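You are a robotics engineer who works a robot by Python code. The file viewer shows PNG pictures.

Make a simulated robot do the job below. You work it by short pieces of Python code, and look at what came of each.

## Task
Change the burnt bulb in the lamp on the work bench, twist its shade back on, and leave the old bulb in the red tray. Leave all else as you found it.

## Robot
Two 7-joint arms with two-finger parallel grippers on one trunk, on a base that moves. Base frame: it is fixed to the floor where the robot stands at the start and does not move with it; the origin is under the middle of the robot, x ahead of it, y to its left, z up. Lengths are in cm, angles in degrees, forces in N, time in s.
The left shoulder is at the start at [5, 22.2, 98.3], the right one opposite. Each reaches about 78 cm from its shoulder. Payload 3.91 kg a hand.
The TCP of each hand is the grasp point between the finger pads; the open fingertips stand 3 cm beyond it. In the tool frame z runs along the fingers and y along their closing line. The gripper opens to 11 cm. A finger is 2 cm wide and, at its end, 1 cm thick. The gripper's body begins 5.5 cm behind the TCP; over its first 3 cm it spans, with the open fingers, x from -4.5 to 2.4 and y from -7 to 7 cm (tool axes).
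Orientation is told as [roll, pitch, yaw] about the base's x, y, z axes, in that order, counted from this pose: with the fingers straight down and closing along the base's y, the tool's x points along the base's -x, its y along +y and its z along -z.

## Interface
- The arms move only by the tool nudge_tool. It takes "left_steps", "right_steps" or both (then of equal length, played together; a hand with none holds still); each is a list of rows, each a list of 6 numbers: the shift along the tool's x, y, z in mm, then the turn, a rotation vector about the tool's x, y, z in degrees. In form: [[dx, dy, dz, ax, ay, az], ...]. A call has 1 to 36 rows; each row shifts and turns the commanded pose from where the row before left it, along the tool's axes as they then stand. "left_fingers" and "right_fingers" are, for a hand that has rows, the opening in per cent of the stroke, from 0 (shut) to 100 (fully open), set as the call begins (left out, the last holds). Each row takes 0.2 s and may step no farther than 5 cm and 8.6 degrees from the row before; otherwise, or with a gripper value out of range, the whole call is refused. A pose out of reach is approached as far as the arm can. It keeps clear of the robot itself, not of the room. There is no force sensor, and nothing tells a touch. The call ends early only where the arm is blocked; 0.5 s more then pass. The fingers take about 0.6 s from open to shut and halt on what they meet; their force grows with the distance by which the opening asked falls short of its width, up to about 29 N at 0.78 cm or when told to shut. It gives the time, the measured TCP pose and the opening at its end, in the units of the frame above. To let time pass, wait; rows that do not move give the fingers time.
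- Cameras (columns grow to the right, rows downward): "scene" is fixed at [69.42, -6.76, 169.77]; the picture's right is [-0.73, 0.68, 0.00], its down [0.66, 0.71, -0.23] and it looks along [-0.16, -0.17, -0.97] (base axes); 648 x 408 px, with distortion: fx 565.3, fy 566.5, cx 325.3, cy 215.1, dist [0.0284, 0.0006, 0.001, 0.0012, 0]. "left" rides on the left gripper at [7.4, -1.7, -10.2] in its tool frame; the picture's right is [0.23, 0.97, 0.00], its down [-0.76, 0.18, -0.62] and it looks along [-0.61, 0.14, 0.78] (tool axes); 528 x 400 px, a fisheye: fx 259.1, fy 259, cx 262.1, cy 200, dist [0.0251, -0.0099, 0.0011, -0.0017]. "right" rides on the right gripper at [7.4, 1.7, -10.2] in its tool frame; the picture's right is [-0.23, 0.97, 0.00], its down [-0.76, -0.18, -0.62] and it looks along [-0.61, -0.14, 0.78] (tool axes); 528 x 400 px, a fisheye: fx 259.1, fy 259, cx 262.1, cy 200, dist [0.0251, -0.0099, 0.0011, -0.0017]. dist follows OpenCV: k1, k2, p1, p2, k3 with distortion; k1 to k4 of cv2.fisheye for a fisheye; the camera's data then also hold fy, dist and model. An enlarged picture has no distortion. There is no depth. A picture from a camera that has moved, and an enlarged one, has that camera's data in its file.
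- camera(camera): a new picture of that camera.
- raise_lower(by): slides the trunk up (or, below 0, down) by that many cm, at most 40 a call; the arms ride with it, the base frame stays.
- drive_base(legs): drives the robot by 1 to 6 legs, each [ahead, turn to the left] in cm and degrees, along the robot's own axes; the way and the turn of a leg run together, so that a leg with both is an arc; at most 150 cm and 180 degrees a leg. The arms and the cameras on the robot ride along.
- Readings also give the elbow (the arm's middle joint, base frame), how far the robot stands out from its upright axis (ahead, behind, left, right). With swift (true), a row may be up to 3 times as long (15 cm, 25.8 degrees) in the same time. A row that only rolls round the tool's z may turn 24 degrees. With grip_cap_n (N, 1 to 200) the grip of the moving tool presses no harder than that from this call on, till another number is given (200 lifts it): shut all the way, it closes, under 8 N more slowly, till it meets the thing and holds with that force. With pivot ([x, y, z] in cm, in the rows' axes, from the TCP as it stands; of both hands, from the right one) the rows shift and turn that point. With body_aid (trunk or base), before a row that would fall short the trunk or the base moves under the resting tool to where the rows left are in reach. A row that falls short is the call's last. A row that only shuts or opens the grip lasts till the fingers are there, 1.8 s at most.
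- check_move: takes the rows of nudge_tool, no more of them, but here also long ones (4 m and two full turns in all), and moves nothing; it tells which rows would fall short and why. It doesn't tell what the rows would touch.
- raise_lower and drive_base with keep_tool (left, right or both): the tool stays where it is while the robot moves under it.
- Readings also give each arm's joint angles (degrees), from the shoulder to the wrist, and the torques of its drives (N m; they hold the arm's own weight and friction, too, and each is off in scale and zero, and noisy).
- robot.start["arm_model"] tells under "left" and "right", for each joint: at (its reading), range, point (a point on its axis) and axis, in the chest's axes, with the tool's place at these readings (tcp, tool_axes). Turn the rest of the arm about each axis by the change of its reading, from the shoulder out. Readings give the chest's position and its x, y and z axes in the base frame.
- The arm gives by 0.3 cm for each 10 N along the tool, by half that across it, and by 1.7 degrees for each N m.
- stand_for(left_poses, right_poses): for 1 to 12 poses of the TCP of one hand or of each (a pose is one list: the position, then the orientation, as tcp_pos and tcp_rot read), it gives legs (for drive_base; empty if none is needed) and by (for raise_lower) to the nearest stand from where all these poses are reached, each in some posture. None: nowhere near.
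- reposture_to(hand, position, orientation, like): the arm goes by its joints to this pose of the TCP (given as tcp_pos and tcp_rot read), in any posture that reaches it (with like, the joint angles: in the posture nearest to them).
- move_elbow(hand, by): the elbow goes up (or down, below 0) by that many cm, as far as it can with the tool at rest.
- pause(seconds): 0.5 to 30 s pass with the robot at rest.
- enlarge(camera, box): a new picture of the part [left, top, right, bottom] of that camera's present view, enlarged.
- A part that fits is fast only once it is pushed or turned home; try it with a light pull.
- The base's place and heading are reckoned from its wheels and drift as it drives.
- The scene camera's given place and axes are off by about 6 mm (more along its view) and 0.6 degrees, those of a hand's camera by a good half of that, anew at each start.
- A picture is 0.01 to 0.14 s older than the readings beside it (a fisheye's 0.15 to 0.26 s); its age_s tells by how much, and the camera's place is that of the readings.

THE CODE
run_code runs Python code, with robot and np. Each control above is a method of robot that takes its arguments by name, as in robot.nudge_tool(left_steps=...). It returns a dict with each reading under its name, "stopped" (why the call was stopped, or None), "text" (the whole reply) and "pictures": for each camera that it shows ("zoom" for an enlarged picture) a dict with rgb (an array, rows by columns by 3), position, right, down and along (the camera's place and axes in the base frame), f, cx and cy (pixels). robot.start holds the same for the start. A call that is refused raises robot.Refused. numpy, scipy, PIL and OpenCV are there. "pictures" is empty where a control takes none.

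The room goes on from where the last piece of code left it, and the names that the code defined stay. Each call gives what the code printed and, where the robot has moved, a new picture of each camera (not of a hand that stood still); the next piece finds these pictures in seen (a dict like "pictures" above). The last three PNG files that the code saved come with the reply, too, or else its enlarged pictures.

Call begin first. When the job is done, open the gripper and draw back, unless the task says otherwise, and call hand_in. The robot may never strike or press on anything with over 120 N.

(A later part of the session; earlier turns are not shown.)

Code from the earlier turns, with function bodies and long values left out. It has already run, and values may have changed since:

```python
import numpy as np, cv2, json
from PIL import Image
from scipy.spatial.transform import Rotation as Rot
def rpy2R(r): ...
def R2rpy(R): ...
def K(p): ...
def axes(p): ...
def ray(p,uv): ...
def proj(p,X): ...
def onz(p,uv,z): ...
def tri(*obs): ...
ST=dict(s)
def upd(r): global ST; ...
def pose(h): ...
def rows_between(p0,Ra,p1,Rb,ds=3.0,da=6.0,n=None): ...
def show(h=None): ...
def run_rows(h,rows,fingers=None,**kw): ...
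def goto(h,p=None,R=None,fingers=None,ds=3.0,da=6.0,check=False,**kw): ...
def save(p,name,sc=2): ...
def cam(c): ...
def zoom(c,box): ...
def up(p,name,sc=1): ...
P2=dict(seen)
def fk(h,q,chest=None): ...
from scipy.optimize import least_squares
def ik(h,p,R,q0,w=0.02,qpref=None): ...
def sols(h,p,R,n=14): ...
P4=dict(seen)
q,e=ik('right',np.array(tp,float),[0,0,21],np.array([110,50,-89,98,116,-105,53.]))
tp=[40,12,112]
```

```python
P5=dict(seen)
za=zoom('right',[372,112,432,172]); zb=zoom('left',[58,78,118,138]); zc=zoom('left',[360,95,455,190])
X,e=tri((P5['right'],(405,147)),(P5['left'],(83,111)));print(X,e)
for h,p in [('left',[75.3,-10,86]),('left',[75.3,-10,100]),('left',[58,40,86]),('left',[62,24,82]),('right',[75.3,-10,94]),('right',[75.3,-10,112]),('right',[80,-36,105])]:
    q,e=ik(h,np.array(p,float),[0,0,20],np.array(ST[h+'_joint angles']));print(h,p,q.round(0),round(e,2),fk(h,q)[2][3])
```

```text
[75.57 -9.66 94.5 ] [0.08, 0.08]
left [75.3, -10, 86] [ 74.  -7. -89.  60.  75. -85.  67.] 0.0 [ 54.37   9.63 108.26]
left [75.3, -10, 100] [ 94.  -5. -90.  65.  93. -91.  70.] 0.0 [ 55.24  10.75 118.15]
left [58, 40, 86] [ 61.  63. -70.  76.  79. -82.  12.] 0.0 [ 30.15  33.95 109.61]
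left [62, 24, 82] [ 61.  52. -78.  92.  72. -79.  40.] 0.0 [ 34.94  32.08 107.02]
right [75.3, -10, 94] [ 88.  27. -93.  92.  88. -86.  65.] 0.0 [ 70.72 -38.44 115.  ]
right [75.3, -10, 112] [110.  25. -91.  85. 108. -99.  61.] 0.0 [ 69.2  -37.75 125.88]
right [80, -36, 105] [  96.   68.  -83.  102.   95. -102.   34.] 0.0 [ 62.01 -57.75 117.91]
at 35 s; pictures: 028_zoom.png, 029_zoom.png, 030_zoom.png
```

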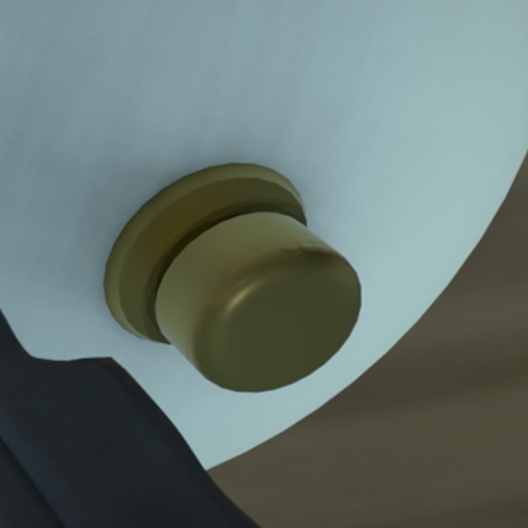

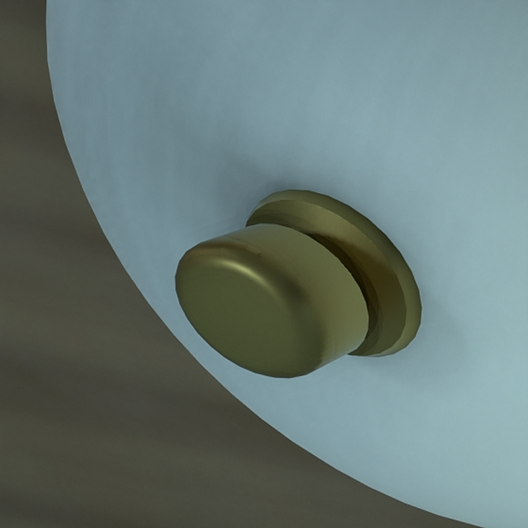

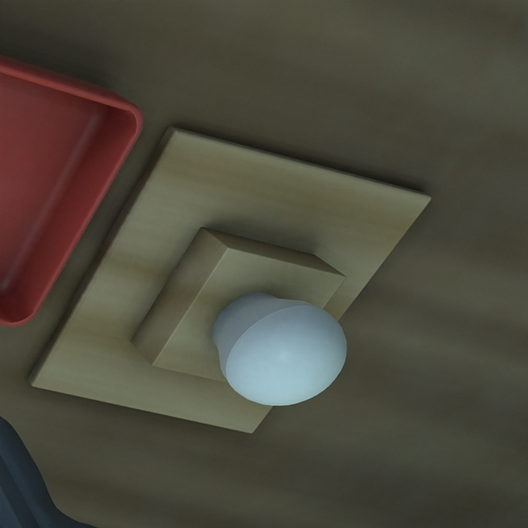

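```python
print(tri((za,(283,325)),(zb,(252,315))))
def zat(c,X,half=30,p=None):
    p=p or cam(c); u,v=proj(p,X)
    W,H=p['rgb'].shape[1],p['rgb'].shape[0]
    l=int(np.clip(u-half,0,W-2*half));t=int(np.clip(v-half,0,H-2*half))
    return zoom(c,[l,t,l+2*half,t+2*half])
def montage(ps,name,size=400,cols=3):
    ims=[Image.fromarray(p['rgb'] if isinstance(p,dict) else p) for p in ps]
    ims=[im.resize((size,int(size*im.height/im.width)),Image.LANCZOS) if im.width!=size else im for im in ims]
    hh=max(i.height for i in ims);rows=(len(ims)+cols-1)//cols
    M=Image.new('RGB',(size*min(cols,len(ims)),hh*rows))
    for i,im in enumerate(ims): M.paste(im,((i%cols)*size,(i//cols)*hh))
    M.save(name+'.png')
def roll(h,deg,step=12,dz=0,fingers=None,**kw):
    # deg>0: anticlockwise seen from above (hand pointing down); dz: cm upward
    n=max(1,int(np.ceil(abs(deg)/step)))
    if dz!=0: n=max(n,int(np.ceil(abs(deg)/8.0)))
    r=run_rows(h,[[0,0,-dz*10/n,0,0,-deg/n]]*n,fingers,**kw);return r
KN=np.array([75.5,-9.7,94.8])
goto('right',[75.5,-9.7,110],[0,0,20]); goto('right',[75.5,-9.7,101],[0,0,20])
ZK=[];PK=[]
for d in (0,90,90):
    if d: roll('right',d); show('right')
    robot.pause(seconds=0.5)
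    ZK.append(zat('right',KN-[0,0,1],38));PK.append(pose('right'))
montage(ZK,'m',528)
```

```text
(array([75.46, -9.57, 95.22]), [0.03, 0.03])
right [75.59, -9.8, 110.18] [-0.2, 0.3, 20.0] w 10.99 q [109.7, 24.4, -94.0, 85.5, 107.7, -95.8, 61.2] tq [9.17, 0.66, 3.66, -0.62, 0.0, 0.07, -0.07] elb [69.41, -37.53, 125.65]
right [75.43, -9.56, 100.96] [0.2, -0.3, 19.9] w 10.99 q [101.6, 25.7, -99.0, 91.0, 100.3, -85.7, 63.9] tq [9.1, 0.18, 3.68, 0.11, 0.06, 0.0, 0.03] elb [70.3, -38.06, 121.29]
right [75.5, -9.74, 100.89] [-0.1, -0.3, 110.2] w 10.99 q [99.1, 26.1, -95.5, 90.8, 98.1, -88.2, -26.4] tq [8.69, 0.53, 3.84, -0.02, -0.02, -0.07, -0.04] elb [70.69, -38.22, 120.39]
right [75.6, -9.67, 100.73] [-0.1, 0.2, -159.7] w 10.99 q [95.5, 26.1, -91.7, 90.7, 94.8, -90.5, -116.0] tq [8.8, 0.57, 3.8, 0.85, -0.02, 0.06, 0.05] elb [70.73, -38.11, 119.26]
at 43 s; pictures: scene, right, m.png
```

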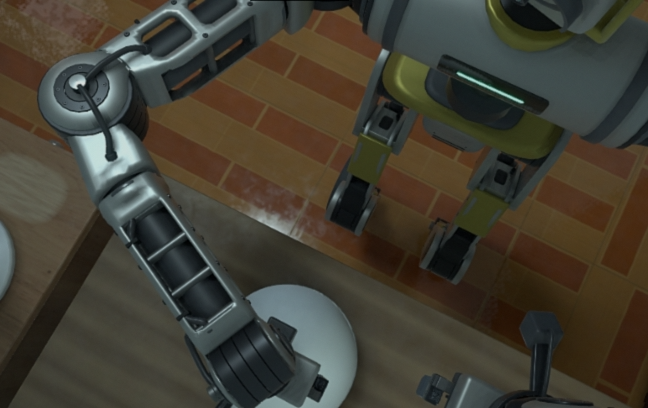

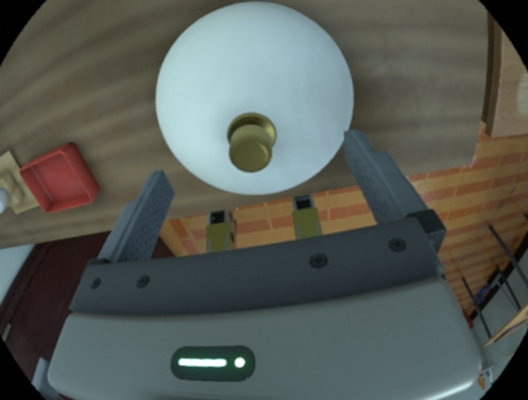

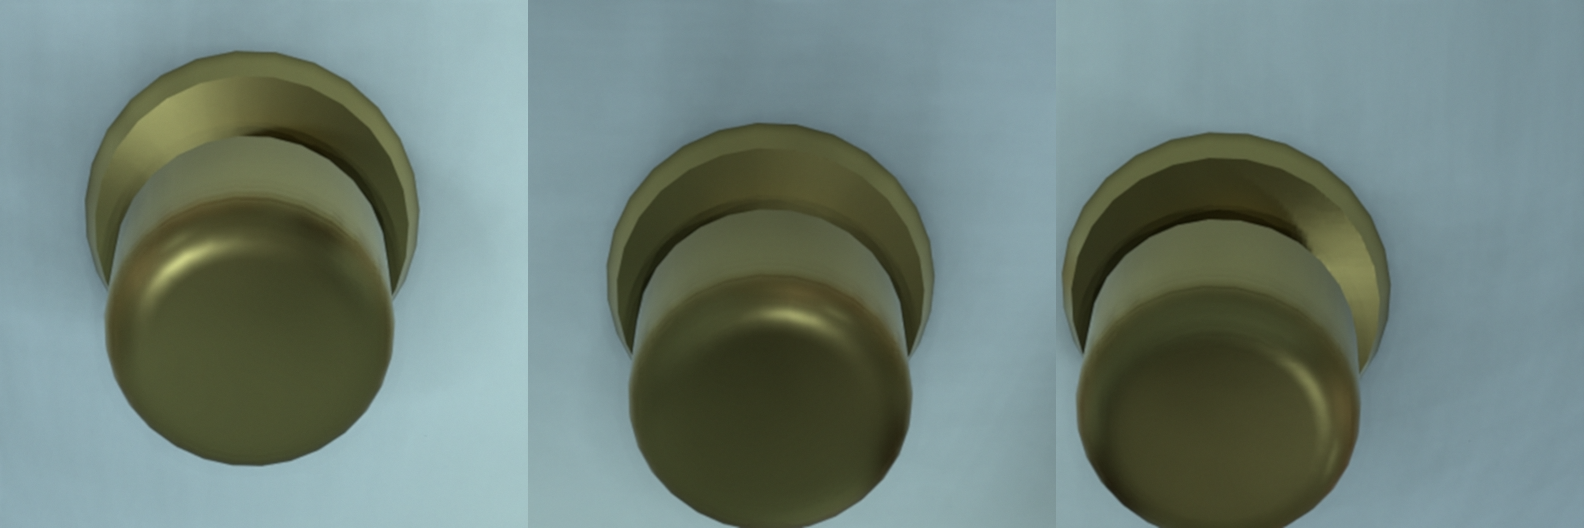

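```python
print(tri((ZK[0],(250,335)),(ZK[1],(243,408)),(ZK[2],(162,417))))
def circ_res(p,pts,c,r):
    X=onz(p,pts,c[2]);X=np.atleast_2d(X);return np.linalg.norm(X[:,:2]-c[:2],axis=1)-r
def fitcirc(obs,c0,r0):
    def f(x): return np.concatenate([circ_res(p,pts,x[:3],x[3]) for p,pts in obs])
    o=least_squares(f,np.r_[c0,r0]);return o.x,np.abs(o.fun).max()
def edge_brass(p):
    im=p['rgb'].astype(float);m=((im[...,1]-im[...,2])>8).astype(np.uint8)
    m=cv2.morphologyEx(m,cv2.MORPH_CLOSE,np.ones((5,5),np.uint8))
    cs,_=cv2.findContours(m,cv2.RETR_EXTERNAL,cv2.CHAIN_APPROX_NONE);c=max(cs,key=cv2.contourArea)[:,0,:]
    return c[(c[:,1]<526)&(c[:,0]>1)]
E=[edge_brass(p) for p in ZK]
print('rosette',fitcirc([(p,e[e[:,1]<y][::8]) for p,e,y in zip(ZK,E,(215,290,300))],[75.5,-9.7,92],2))
print('top',fitcirc([(p,e[e[:,1]>y][::8]) for p,e,y in zip(ZK,E,(335,408,417))],[75.5,-9.7,95],1.5))
print('low edge',fitcirc([(ZK[0],[(250,135),(180,155),(330,162),(135,205),(370,207)]),(ZK[1],[(243,209),(172,228),(320,235),(128,277),(360,283)]),(ZK[2],[(167,219),(95,240),(240,240),(50,285),(283,290)])],[75.5,-9.7,93],1.5))
CMD={h:list(pose(h)) for h in('left','right')}
def apply_rows(h,rows):
    p,R=CMD[h];p=p.copy()
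    for w in rows:
        p=p+R@np.array(w[:3])/10;R=R@Rot.from_rotvec(w[3:],degrees=True).as_matrix()
    CMD[h]=[p,R]
def resid(h):
    p,R=CMD[h];pm,Rm=pose(h)
    return pm-p,Rot.from_matrix(Rm@R.T).as_rotvec(degrees=True)
def blend(h,g=0.3):
    dp,dr=resid(h);p,R=CMD[h];CMD[h]=[p+g*dp,Rot.from_rotvec(g*dr,degrees=True).as_matrix()@R]
def run_rows(h,rows,fingers=None,free=False,**kw):
    r=None
    for i in range(0,len(rows),36):
        a={h+'_steps':[[float(x) for x in w] for w in rows[i:i+36]]}
        if fingers is not None: a[h+'_fingers']=fingers
        r=upd(robot.nudge_tool(**a,**kw))
        apply_rows(h,rows[i:i+36])
        if r.get('stopped') or 'short' in r['text']:
            print(r['text']);CMD[h]=list(pose(h));break
    if free: blend(h)
    return r
def show(h=None):
    for hh in ([h] if h else ['left','right']):
        dp,dr=resid(hh)
        print(hh,ST[hh+'_tcp_pos'],ST[hh+'_tcp_rot'],'w',ST[hh+'_gripper_width'],'res',dp,dr,'\n    q',ST[hh+'_joint angles'],'tq',ST[hh+'_joint torques'])
def goto(h,p=None,R=None,fingers=None,ds=3.0,da=6.0,check=False,free=False,quiet=False,**kw):
    p0,Ra=CMD[h]
    p=p0 if p is None else np.array(p,float)
    if R is None: R=Ra
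    R=np.array(R,float)
    if R.shape==(3,): R=rpy2R(R)
    rows=rows_between(p0,Ra,p,R,ds,da)
    if check:
        print(robot.check_move(**{h+'_steps':rows[:36]})['text']);return
    r=run_rows(h,rows,fingers,free=free,**kw)
    if not quiet: show(h)
    return r
def grip(h,f,n=5,**kw):
    r=run_rows(h,[[0,0,0,0,0,0]]*n,f,**kw);show(h);return r
for d in (-60,-60,-60):
    roll('right',d,free=True);show('right')
```

```text
(array([75.26, -9.3 , 96.14]), [0.65, 0.4, 0.68])
rosette (array([ 75.5 ,  -9.6 , 111.07,   7.59]), np.float64(0.008570824439547486))
top (array([75.21, -9.35, 94.92,  1.97]), np.float64(0.9485197983782525))
low edge (array([ 75.5 ,  -9.6 , 111.08,   7.59]), np.float64(0.0030354461558870227))
right [75.45, -9.53, 100.84] [-0.4, 0.0, 139.8] w 10.99 res [-0.1   0.1   0.08] [ 0.1  -0.07 -0.35] 
    q [98.1, 26.2, -94.2, 91.0, 97.0, -89.0, -55.6] tq [8.81, 0.5, 3.82, 0.19, 0.08, 0.04, -0.05]
right [75.47, -9.54, 100.82] [-0.1, -0.5, 79.8] w 10.99 res [-0.06  0.06  0.04] [ 0.19 -0.   -0.25] 
    q [100.1, 26.1, -96.6, 91.0, 98.9, -87.4, 4.1] tq [8.65, -0.33, 3.83, -0.02, 0.13, 0.01, -0.08]
right [75.33, -9.63, 100.8] [0.2, -0.4, 20.1] w 10.99 res [-0.14 -0.02  0.01] [ 0.03 -0.09  0.04] 
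    q [101.4, 26.0, -99.2, 91.3, 100.0, -85.4, 63.8] tq [8.91, 0.1, 3.77, -0.1, 0.08, -0.01, 0.05]
at 48 s; pictures: scene, right
```

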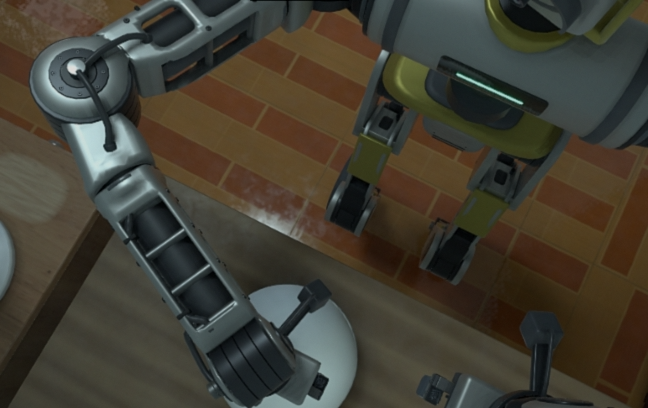

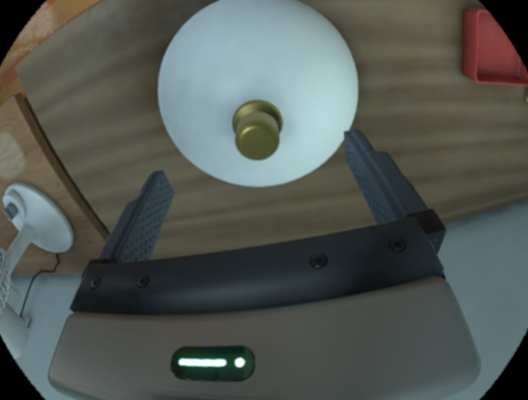

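```python
views=[([75.3,-9.4,101],[0,0,20]),([70,-11,101],[0,-25,20]),([77,-15,102],[25,0,20]),([73,-4,103],[-20,0,20]),([75.3,-9.4,112],[0,0,20]),([80,-8,104],[0,20,20]),([75.3,-9.4,102],[0,0,-60])]
for p,o in views:
    goto('right',p,o,free=True,quiet=True); robot.pause(seconds=0.5)
    ZK.append(zat('right',[75.3,-9.4,93.8],42));PK.append(pose('right'))
goto('right',[75.3,-9.4,101],[0,0,20],free=True)
montage(ZK[3:],'m',300,4)
```

```text
right [75.38, -9.33, 101.07] [-0.1, 0.0, 20.4] w 10.99 res [0.06 0.05 0.05] [-0.07 -0.02  0.28] 
    q [101.4, 25.2, -99.8, 90.8, 100.3, -85.3, 63.7] tq [9.21, 0.35, 3.88, -0.17, 0.14, -0.08, 0.02]
at 66 s; pictures: scene, m.png
```

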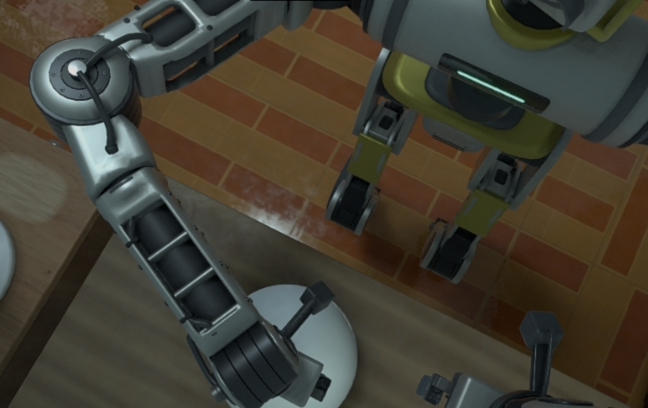

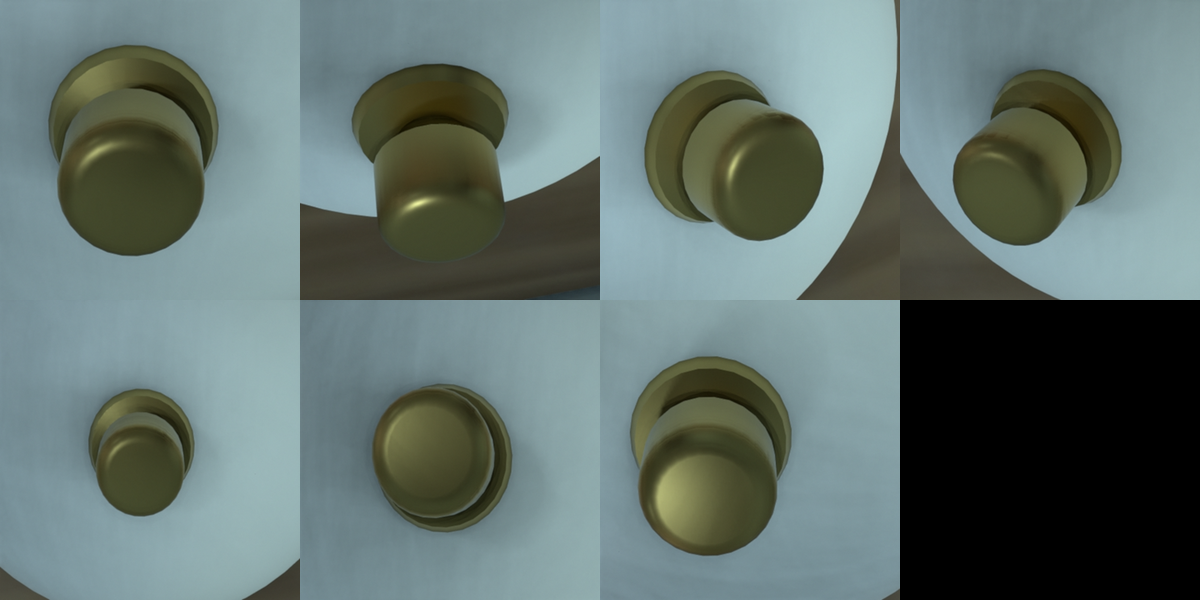

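```python
def corr(p,x):
    A=axes(p);A2=A@Rot.from_rotvec(x[:3],degrees=True).as_matrix()
    q=dict(p);q['position']=p['position']+A@x[3:6];q['right'],q['down'],q['along']=A2[:,0],A2[:,1],A2[:,2];return q
def sd_rcyl(P,c,r,z0,z1,rr):
    rho=np.linalg.norm(P[...,:2]-c,axis=-1);dx=rho-(r-rr);dz=np.abs(P[...,2]-(z0+z1)/2)-((z1-z0)/2-rr)
    return np.minimum(np.maximum(dx,dz),0)+np.hypot(np.maximum(dx,0),np.maximum(dz,0))-rr
def edge_knob(p,ymax=999):
    im=p['rgb'].astype(float);m=((im[...,1]-im[...,2])>10).astype(np.uint8)
    m=cv2.morphologyEx(m,cv2.MORPH_CLOSE,np.ones((5,5),np.uint8))
    n,lab,st,ce=cv2.connectedComponentsWithStats(m)
    i=min([i for i in range(1,n) if st[i,4]>5000],key=lambda i:np.linalg.norm(ce[i]-[240,280]))
    cs,_=cv2.findContours((lab==i).astype(np.uint8),cv2.RETR_EXTERNAL,cv2.CHAIN_APPROX_NONE);c=max(cs,key=cv2.contourArea)[:,0,:]
    return c[(c[:,1]<min(526,ymax))&(c[:,0]>1)&(c[:,0]<526)]
E=[edge_knob(p,345 if i==4 else 999)[::12] for i,p in enumerate(ZK)]
def knob_res(p,e,g):
    d=ray(p,e);o=p['position'];t0=(np.array([g[0],g[1],g[2]-1.5])-o)@d.T
    P=o+d[:,None,:]*(t0[:,None]+np.linspace(-3.5,3.5,281))[...,None]
    a=sd_rcyl(P,g[:2],g[3],g[2]-g[4],g[2],0.35);b=sd_rcyl(P,g[:2],g[5],g[2]-g[6]-0.1,g[2]-g[6]+0.1,0.1)
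    return np.minimum(a,b).min(1)
def f(x):
    r=[knob_res(corr(p,x[7:13]),e,x[:7])/0.05/np.sqrt(len(e)/3) for p,e in zip(ZK,E)]
    return np.r_[np.concatenate(r),x[7:10]/0.35,x[10:13]/0.35,(x[4]-2)/0.3]
o=least_squares(f,np.r_[75.3,-9.4,95.2,1.5,2,2,3.2,np.zeros(6)],loss='soft_l1',diff_step=None,x_scale=0.1)
print(o.x,o.cost); print('sd',np.sqrt(np.diag(np.linalg.inv(o.jac.T@o.jac))))
CAL={'right':o.x[7:13].copy(),'left':np.zeros(6)};KG=o.x[:7].copy()
print([round(float(np.sqrt(np.mean(knob_res(corr(p,CAL['right']),e,KG)**2))),3) for p,e in zip(ZK,E)])
```

```text
[75.01 -9.26 95.85  1.44  2.    1.86  3.12 -0.2  -0.   -0.04  0.61 -0.34  0.39] 68.64816619733655
sd [0.02 0.02 0.11 0.03 0.27 0.03 0.06 0.28 0.25 0.27 0.08 0.11 0.39]
[0.055, 0.065, 0.031, 0.035, 0.598, 0.073, 0.023, 0.032, 0.049, 0.038]
at 66 s; pictures: none, as the robot has not moved
```

```python
e=edge_knob(ZK[4],300);E[4]=e[(e[:,0]>80)&(e[:,0]<380)][::12]
o=least_squares(f,o.x,loss='soft_l1',x_scale=0.1)
print(o.x,o.cost); print('sd',np.sqrt(np.diag(np.linalg.inv(o.jac.T@o.jac))))
CAL={'right':o.x[7:13].copy(),'left':np.zeros(6)};KG=o.x[:7].copy()
print([round(float(np.sqrt(np.mean(knob_res(corr(p,CAL['right']),e,KG)**2))),3) for p,e in zip(ZK,E)])
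# check vs finger tips
pr=cam('right');p,R=pose('right')
pts=[p+R@np.array([sx,sy*5.5,3]) for sx in(-1,1) for sy in(-1,1)]
print(proj(pr,pts),proj(corr(pr,CAL['right']),pts))
z1=zoom('right',[125,150,195,220]);z2=zoom('right',[325,110,395,180])
def draw(p,X,col=(255,0,0),img=None):
    im=p['rgb'].copy() if img is None else img
    for u in np.atleast_2d(proj(p,X)):
        if np.all(np.abs(u)<5000): cv2.circle(im,(int(round(u[0])),int(round(u[1]))),2,col,-1)
    return im
montage([draw(corr(z,CAL['right']),pts,(0,255,0),draw(z,pts)) for z in(z1,z2)],'m',528)
```

```text
[75.01 -9.27 95.97  1.42  2.02  1.88  3.19 -0.33  0.06 -0.26  0.63 -0.3   0.11] 12.975453569648362
sd [0.02 0.02 0.1  0.03 0.27 0.03 0.06 0.28 0.26 0.32 0.08 0.1  0.3 ]
[0.044, 0.057, 0.031, 0.041, 0.029, 0.068, 0.021, 0.036, 0.047, 0.035]
[[182.86 191.17]
 [353.67 158.08]
 [170.45 165.93]
 [352.11 128.  ]] [[173.1  193.84]
 [344.53 161.31]
 [160.21 168.87]
 [342.54 130.92]]
at 66 s; pictures: m.png
```

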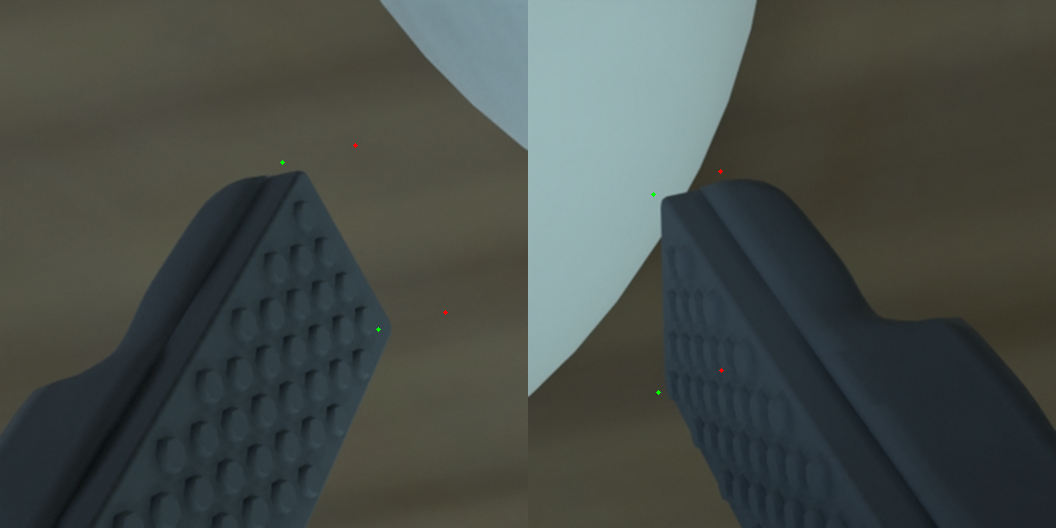

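```python
goto('left',[62,12,92],[0,-30,-58],check=True)
goto('left',[62,12,92],[0,-30,-58],free=True)
goto('right',[75.01,-9.27,100],[0,0,20],fingers=50,free=True)
goto('right',[75.01,-9.27,96.5],[0,0,20],ds=1,free=True)
robot.pause(seconds=0.5)
pl=cam('left');zl=zat('left',[75,-9.3,88],75,pl);zk=zat('left',[75,-9.3,94.5],30,pl);zr=zat('right',[75,-9.3,95],70)
montage([zl,zk,zr],'m',528)
```

```text
every row is in reach
left [61.82, 12.09, 92.11] [0.0, -29.9, -57.7] w 11.0 res [-0.13  0.06  0.08] [0.06 0.04 0.21] 
    q [75.4, 61.6, -89.0, 114.2, 93.1, -55.2, -29.6] tq [9.44, -1.02, 7.95, 1.94, 0.03, 0.61, -0.02]
right [75.04, -9.29, 100.0] [-0.3, 0.2, 20.1] w 5.52 res [ 0.02 -0.01  0.  ] [-0.25  0.06  0.07] 
    q [101.2, 25.1, -99.8, 91.2, 100.1, -85.2, 64.4] tq [8.65, -0.21, 3.63, -0.32, 0.09, 0.0, -0.04]
right [75.08, -9.18, 96.5] [-0.3, 0.2, 20.1] w 5.52 res [0.05 0.06 0.  ] [-0.25  0.06  0.07] 
    q [97.5, 24.7, -101.4, 91.4, 96.7, -81.9, 65.1] tq [9.18, -0.09, 3.77, 0.39, 0.11, -0.04, -0.01]
at 72 s; pictures: scene, right, left, m.png
```

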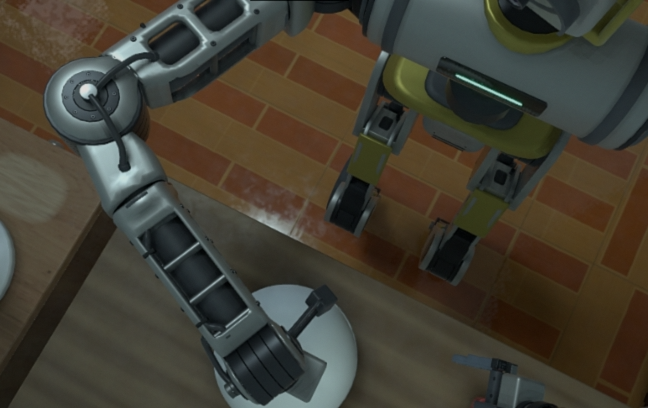

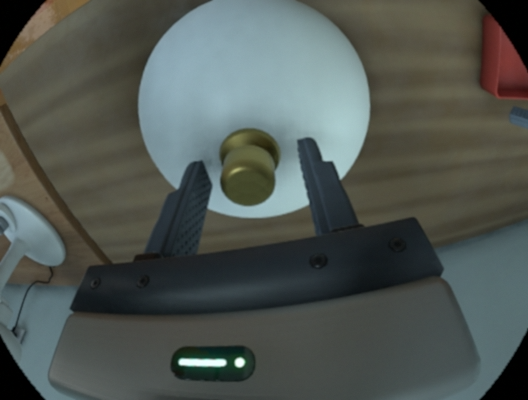

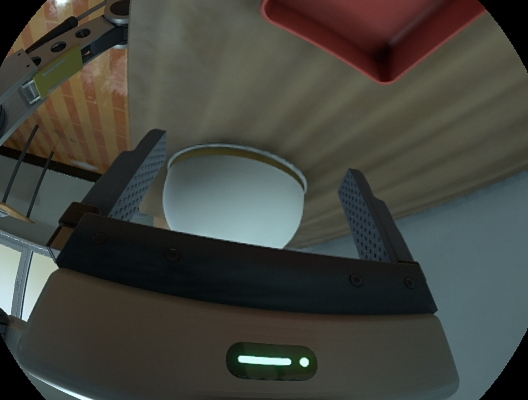

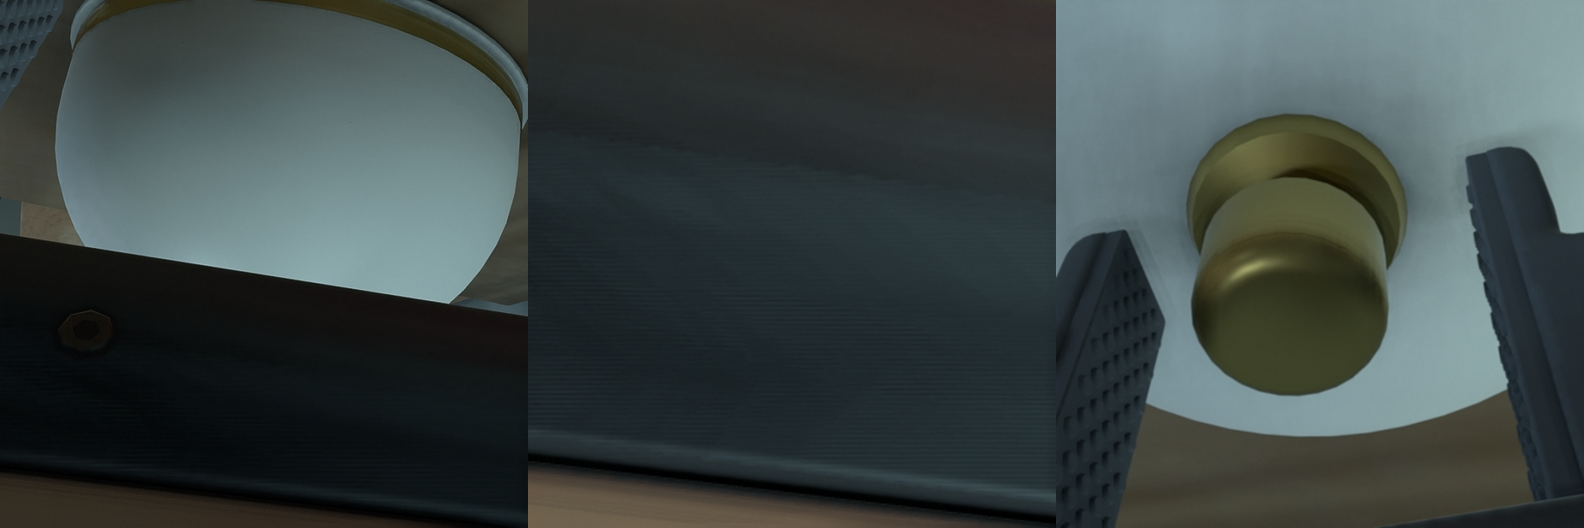

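```python
goto('left',[63,11,94],[0,-55,-58],check=True)
goto('left',[63,11,94],[0,-55,-58],free=True)
robot.pause(seconds=0.5)
pl=cam('left');zl=zat('left',[75,-9.3,88],85,pl);zk=zat('left',[75,-9.3,94.5],30,pl)
def rot180(p): return np.ascontiguousarray((p['rgb'] if isinstance(p,dict) else p)[::-1,::-1])
montage([rot180(zl),rot180(zk)],'m',528)
```

```text
every row is in reach
left [62.93, 11.1, 94.19] [0.5, -54.8, -58.6] w 11.0 res [-0.05  0.07  0.13] [ 0.22 -0.1  -0.13] 
    q [62.9, 67.6, -79.8, 111.7, 119.8, -39.2, -58.6] tq [9.22, 0.11, 8.6, 2.15, 0.29, 0.58, -0.05]
at 74 s; pictures: scene, left, m.png
```

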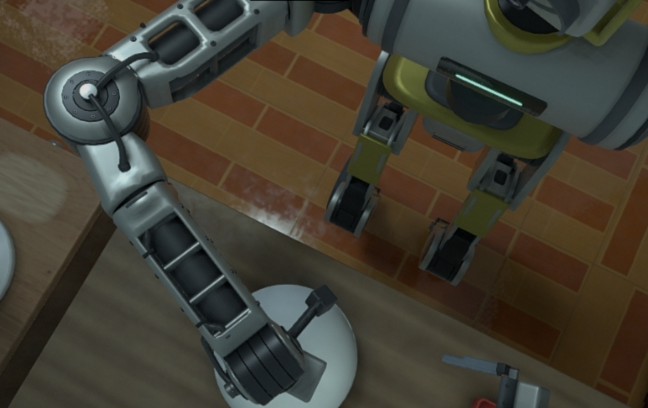

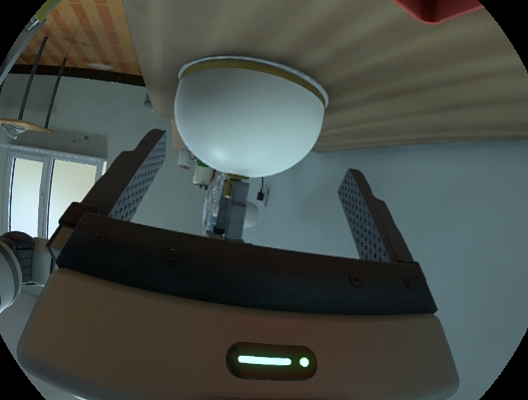

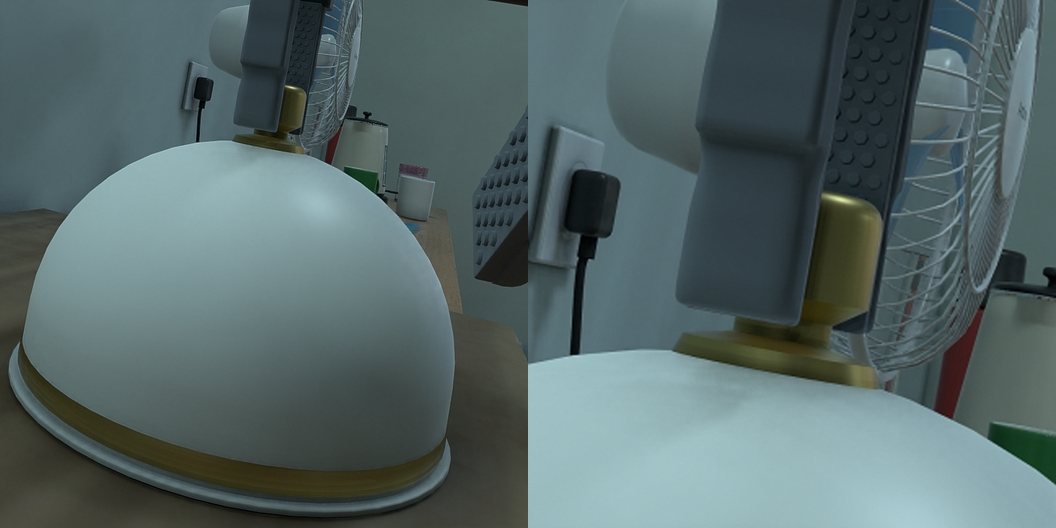

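```python
def wrench(h,tq0,tq=None):
    # external force (N) and torque (Nm) that the arm exerts, from the torque change; sign fixed by gravity
    q=np.array(ST[h+'_joint angles']);p,R,_=fk(h,q);J=np.zeros((6,7))
    for i in range(7):
        qq=q.copy();qq[i]+=0.01;p2,R2,_=fk(h,qq)
        J[:3,i]=(p2-p)/100/np.radians(0.01);J[3:,i]=Rot.from_matrix(R2@R.T).as_rotvec()/np.radians(0.01)
    d=np.array(ST[h+'_joint torques'] if tq is None else tq)-tq0
    W=1/np.array([.35,.35,.25,.35,.07,.07,.05])
    return np.linalg.lstsq(J.T*W[:,None],d*W,rcond=None)[0]
def tq(h): return np.array(ST[h+'_joint torques'])
grip('right',50,2);T0=tq('right')
ZB0=zoom('left',[170,45,335,125]);SC0=cam('scene')
grip('right',0,6);print(wrench('right',T0))
GP0=[CMD['right'][0].copy(),CMD['right'][1].copy()]
for i in range(3):
    roll('right',5);show('right');print('   W',wrench('right',T0))
ZB1=zoom('left',[170,45,335,125])
montage([rot180(ZB0),rot180(ZB1)],'m',792,1)
```

```text
right [74.97, -9.27, 96.45] [-0.3, 0.1, 20.1] w 5.52 res [-0.06 -0.03 -0.05] [-0.21 -0.03  0.07] 
    q [97.5, 24.7, -101.4, 91.4, 96.7, -82.0, 65.1] tq [9.0, -0.05, 3.68, 0.19, 0.07, -0.01, -0.01]
right [75.02, -9.52, 96.49] [-0.1, 0.1, 20.0] w 2.92 res [-0.01 -0.28 -0.01] [-0.02  0.03 -0.03] 
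    q [97.5, 25.1, -101.3, 91.6, 96.6, -81.8, 65.1] tq [8.78, -0.98, 4.01, 0.88, 0.44, 0.28, 0.0]
[-2.23  1.12 -0.12  0.11 -0.08 -0.01]
right [75.02, -9.51, 96.5] [-0.1, 0.2, 24.3] w 2.92 res [-0.01 -0.27  0.  ] [-0.07  0.11 -0.73] 
    q [97.2, 25.1, -101.0, 91.6, 96.4, -82.1, 60.9] tq [8.56, -1.07, 4.18, 1.26, 0.29, 0.27, -0.5]
   W [-1.99  0.23 -0.17  0.27 -0.1   0.49]
right [75.01, -9.49, 96.52] [0.0, 0.1, 29.3] w 2.92 res [-0.02 -0.25  0.02] [ 0.06  0.06 -0.73] 
    q [97.0, 25.1, -100.6, 91.6, 96.2, -82.3, 55.9] tq [8.33, -1.53, 4.17, 1.05, 0.54, 0.18, -0.41]
   W [-1.09  2.58 -0.12 -0.25  0.31  0.4 ]
right [75.01, -9.47, 96.53] [0.0, 0.0, 34.7] w 2.92 res [-0.02 -0.23  0.03] [ 0.11 -0.03 -0.33] 
    q [96.7, 25.0, -101.0, 91.6, 96.0, -81.9, 50.5] tq [8.49, -0.89, 4.01, 1.68, 0.51, 0.23, -0.34]
   W [-4.16 -1.65 -0.1   0.6  -0.32  0.33]
at 78 s; pictures: scene, right, m.png
```

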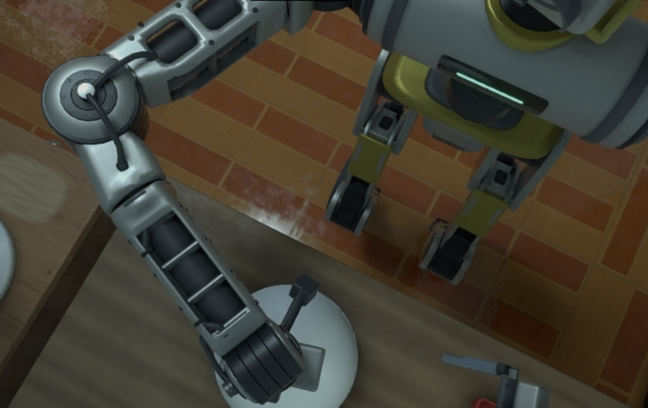

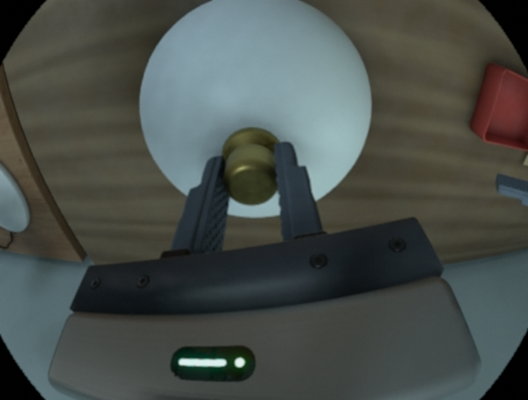

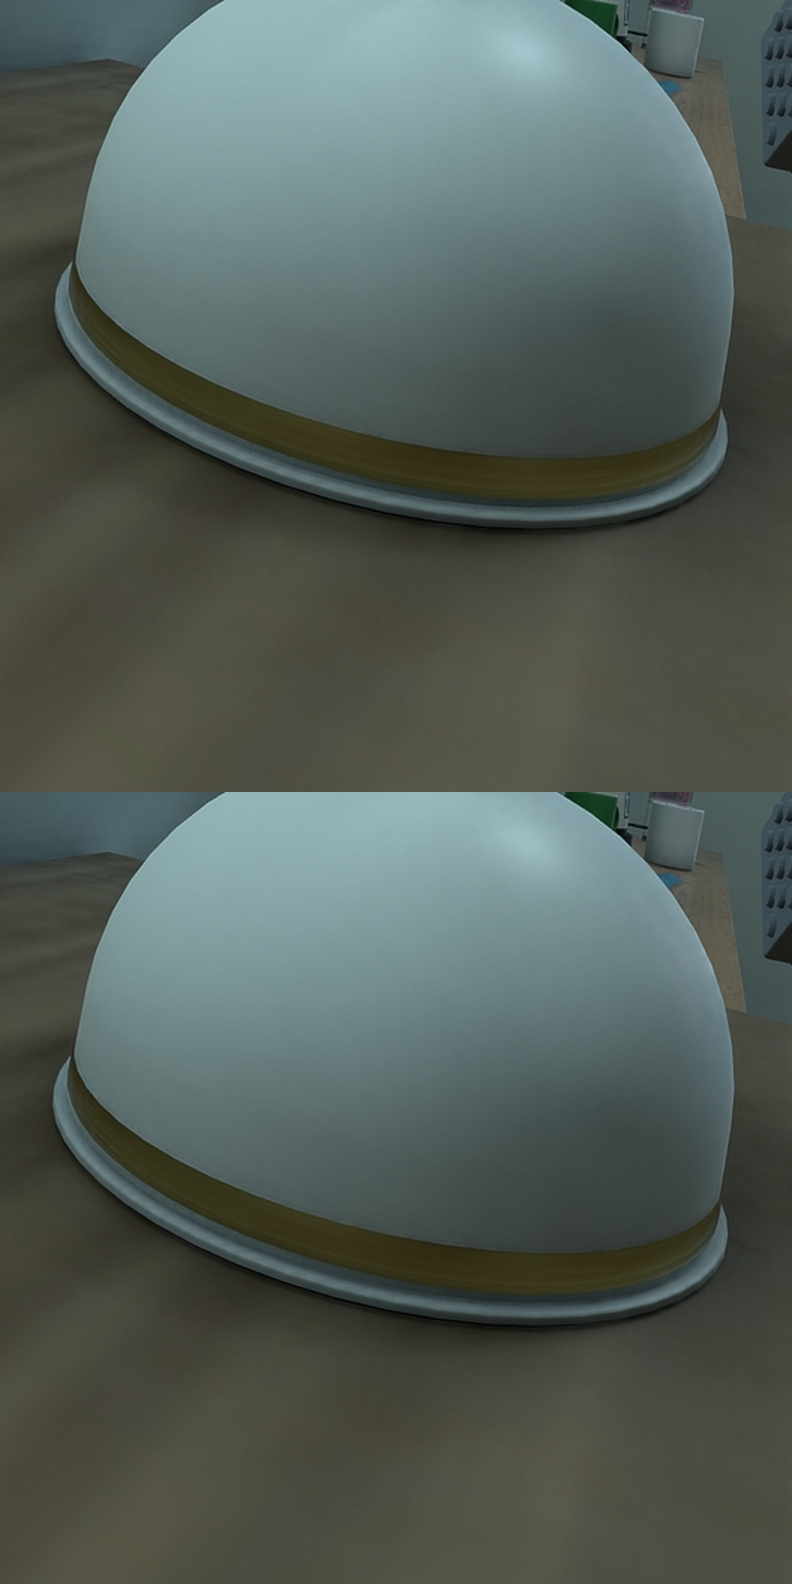

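```python
goto('right',CMD['right'][0]+[0,-0.15,0],quiet=True)
ZS=[zoom('right',[215,120,285,190])]
for i in range(6):
    roll('right',5);print(ST['right_tcp_pos'],ST['right_tcp_rot'],*resid('right'),ST['right_gripper_width'],'W',wrench('right',T0))
    if i%3==2: ZS.append(zoom('right',[215,120,285,190]))
    if tq('right')[6]<-0.65: break
montage(ZS,'m',528)
```

```text
[75.0, -9.29, 96.61] [0.0, 0.0, 39.7] [-0.03  0.1   0.11] [ 0.11 -0.03 -0.33] 2.92 W [-1.73 -4.34 -1.33  0.41 -0.15  0.29]
[75.01, -9.3, 96.52] [0.0, 0.0, 45.1] [-0.02  0.09  0.02] [ 0.11 -0.03  0.07] 2.92 W [-1.43 -2.27 -1.24 -0.24  0.   -0.04]
[75.0, -9.3, 96.53] [0.0, 0.0, 50.0] [-0.03  0.09  0.03] [ 0.11 -0.03 -0.03] 2.92 W [-2.3  -5.24  0.15  0.52 -0.32  0.12]
[75.0, -9.3, 96.55] [0.0, 0.0, 54.9] [-0.03  0.09  0.05] [ 0.11 -0.03 -0.13] 2.92 W [-2.98 -5.92 -0.93  0.72 -0.45  0.11]
[75.0, -9.3, 96.57] [0.0, 0.0, 60.2] [-0.03  0.09  0.07] [ 0.11 -0.03  0.17] 2.92 W [-2.59 -5.59 -0.82  0.65 -0.33  0.12]
[74.88, -9.47, 96.63] [0.0, 0.0, 65.3] [-0.15 -0.08  0.13] [ 0.11 -0.03  0.27] 2.92 W [ 0.12 -2.47 -1.57  0.13  0.27  0.16]
at 82 s; pictures: scene, right, m.png
```

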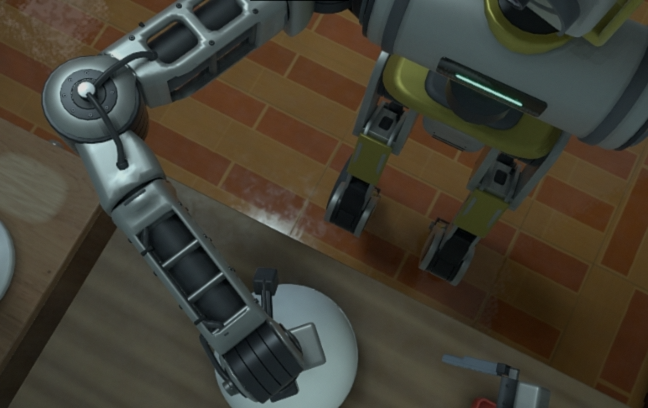

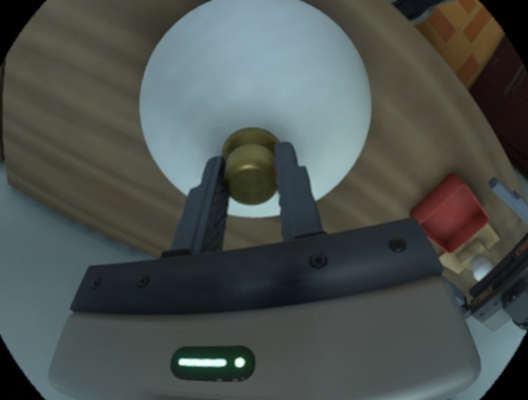

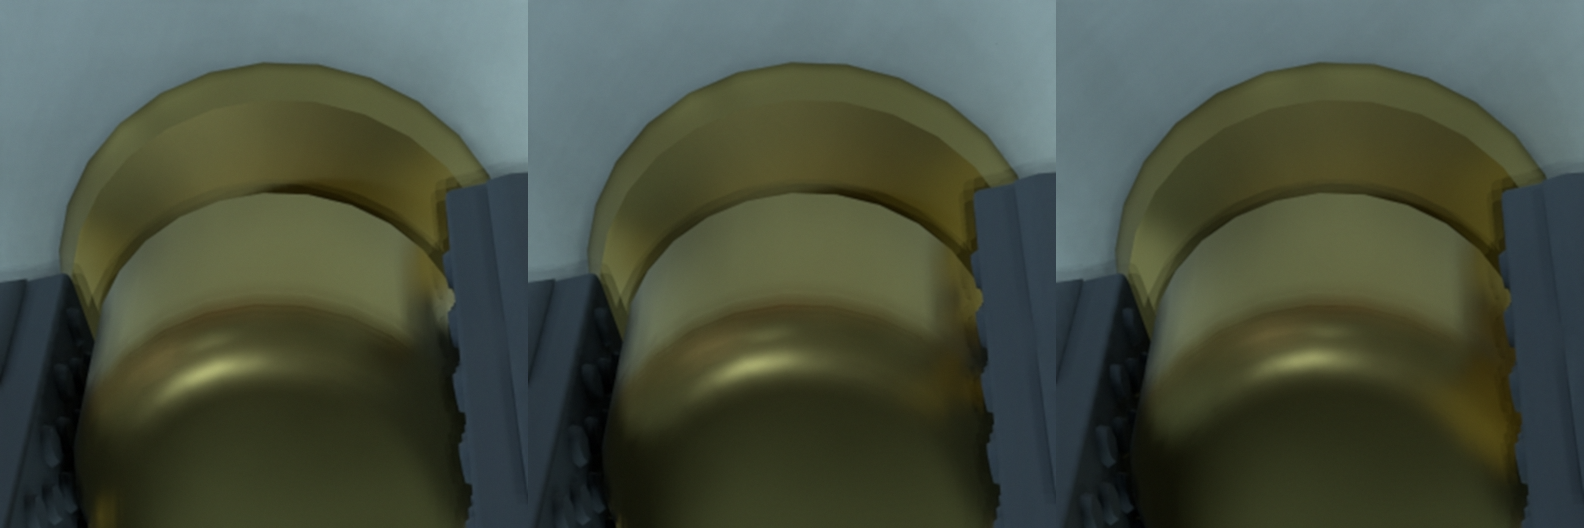

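```python
def st(h,T=None):
    dp,dr=resid(h);print(ST[h+'_tcp_pos'],ST[h+'_tcp_rot'],'res',dp,dr,'w',ST[h+'_gripper_width'],'W',wrench(h,T) if T is not None else '')
for i in range(3):
    goto('right',CMD['right'][0]+[0,0,0.15],quiet=True);st('right',T0)
ZB2=zoom('left',[170,45,335,125])
montage([rot180(ZB2)],'m',792,1)
```

```text
[74.88, -9.47, 96.64] [0.0, 0.0, 65.3] res [-0.15 -0.08 -0.01] [ 0.11 -0.03  0.27] w 2.92 W [-3.74 -6.7   2.3   0.75 -0.48  0.  ]
[74.85, -9.5, 96.64] [0.0, 0.0, 65.4] res [-0.18 -0.11 -0.16] [ 0.11 -0.03  0.37] w 2.92 W [-2.04 -5.16  2.86  0.61 -0.28 -0.03]
[75.05, -9.58, 96.76] [0.0, 0.1, 65.1] res [ 0.02 -0.19 -0.19] [0.01 0.02 0.07] w 2.92 W [ 1.31  1.87  6.33 -0.42  0.34 -0.05]
at 84 s; pictures: scene, m.png
```

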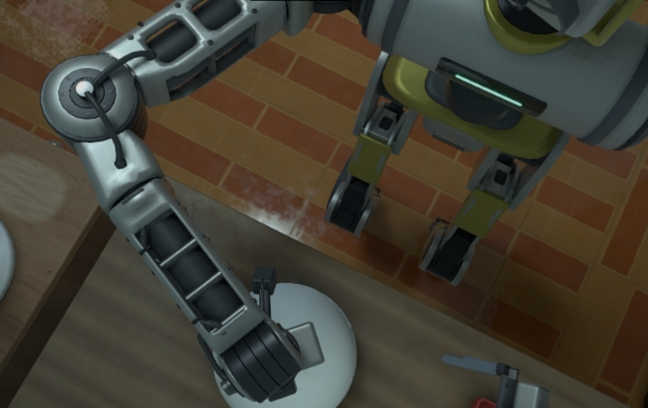

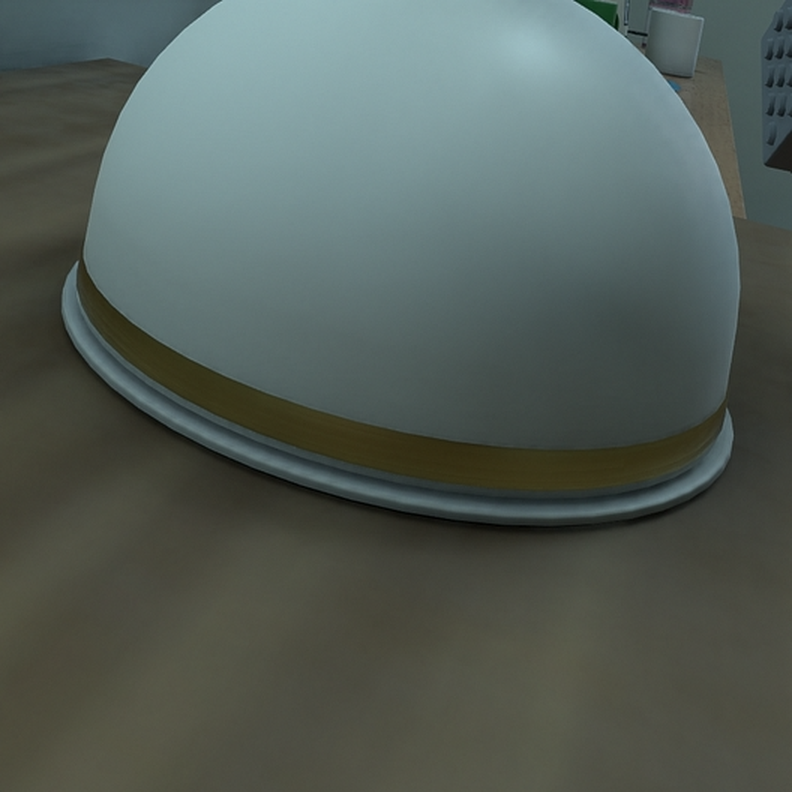

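```python
for i in range(4):
    goto('right',CMD['right'][0]+[0,0,0.15],quiet=True);st('right',T0)
    if resid('right')[0][2]<-0.36: break
ZB3=zoom('left',[170,45,335,125])
montage([rot180(ZB3)],'m',792,1)
```

```text
[74.93, -9.51, 96.95] [0.0, 0.0, 65.1] res [-0.1  -0.12 -0.15] [ 0.11 -0.03  0.07] w 2.92 W [-0.56 -0.17  5.81 -0.   -0.07 -0.03]
[75.06, -9.48, 97.11] [0.0, 0.0, 65.1] res [ 0.03 -0.09 -0.14] [ 0.11 -0.03  0.07] w 2.92 W [ 0.01 -1.56  5.87  0.29  0.   -0.01]
[74.93, -9.63, 97.38] [0.0, 0.0, 65.1] res [-0.1  -0.24 -0.02] [ 0.11 -0.03  0.07] w 2.92 W [ 1.53 -0.95  7.38  0.1   0.41  0.08]
[75.07, -9.48, 97.61] [0.0, 0.0, 65.0] res [ 0.04 -0.09  0.06] [ 0.11 -0.03 -0.03] w 2.92 W [ 0.33  0.39  5.9  -0.09  0.07 -0.05]
at 86 s; pictures: scene, right, m.png
```

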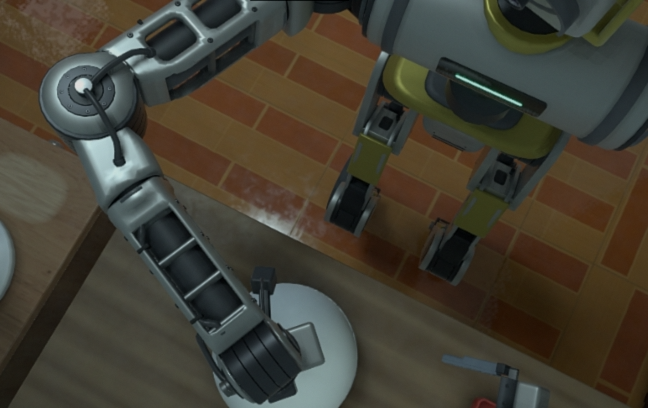

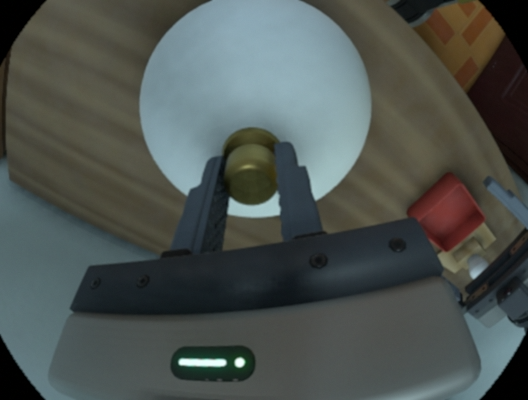

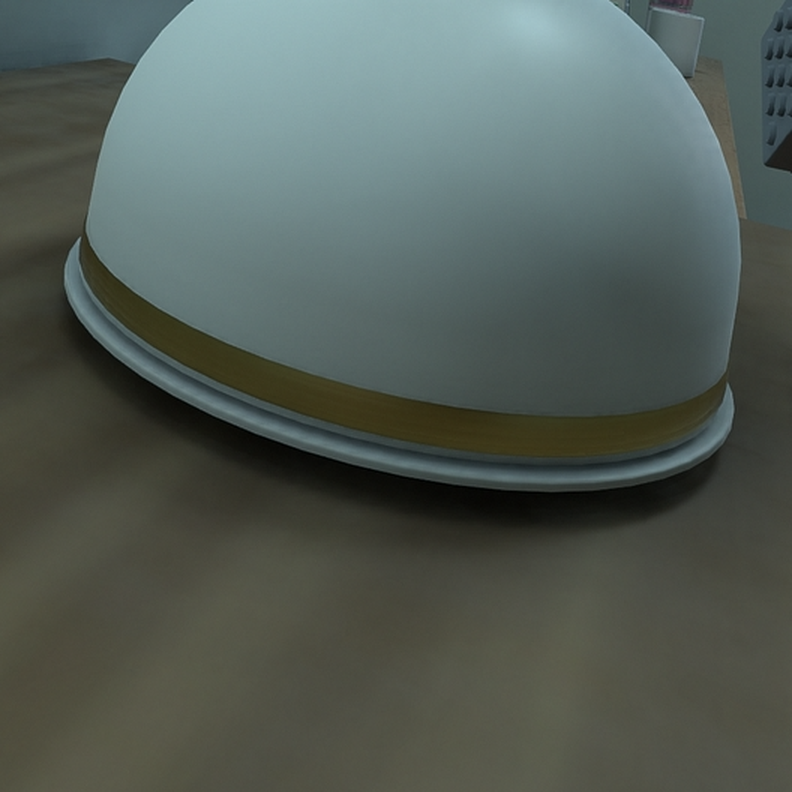

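```python
goto('right',[*CMD['right'][0][:2],96.58],ds=0.25,quiet=True);st('right',T0)
BOX=[170,45,335,125]
ZB4=zoom('left',BOX)
for i in range(6):
    roll('right',7,dz=0.02);st('right',T0)
    if tq('right')[6]<-0.35: break
ZB5=zoom('left',BOX)
montage([rot180(z)[150:380] for z in(ZB0,ZB4,ZB5)],'m',1056,1)
```

```text
[75.1, -9.39, 96.76] [0.0, 0.0, 65.0] res [0.07 0.   0.18] [ 0.11 -0.03 -0.03] w 2.92 W [ 1.31  1.93  4.75 -0.35  0.34  0.05]
[74.99, -9.44, 96.76] [0.1, 0.0, 72.2] res [-0.04 -0.05  0.16] [0.14 0.07 0.17] w 2.92 W [ 0.32  0.23  3.79 -0.21 -0.16 -0.08]
[75.03, -9.46, 96.65] [-0.1, 0.0, 79.1] res [-0.   -0.07  0.03] [ 0.09 -0.12  0.07] w 2.92 W [ 0.29  0.89  4.02 -0.3   0.01 -0.07]
[74.98, -9.5, 96.67] [0.0, 0.0, 86.1] res [-0.05 -0.11  0.03] [ 0.11 -0.03  0.07] w 2.92 W [ 1.1   0.62  4.22 -0.32  0.37 -0.06]
[75.09, -9.56, 96.83] [0.0, 0.1, 93.2] res [ 0.06 -0.17  0.17] [ 0.01 -0.03  0.17] w 2.92 W [-1.03 -1.88  3.79  0.44 -0.43  0.05]
[75.14, -9.42, 96.83] [0.0, 0.0, 100.1] res [ 0.11 -0.03  0.15] [ 0.11 -0.03  0.07] w 2.92 W [ 1.    0.07  4.21 -0.03  0.33  0.02]
[75.17, -9.41, 96.86] [0.0, 0.0, 106.7] res [ 0.14 -0.02  0.16] [ 0.11 -0.03 -0.33] w 2.92 W [-2.43 -1.86  3.35  0.4  -0.68 -0.11]
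at 91 s; pictures: scene, right, m.png
```

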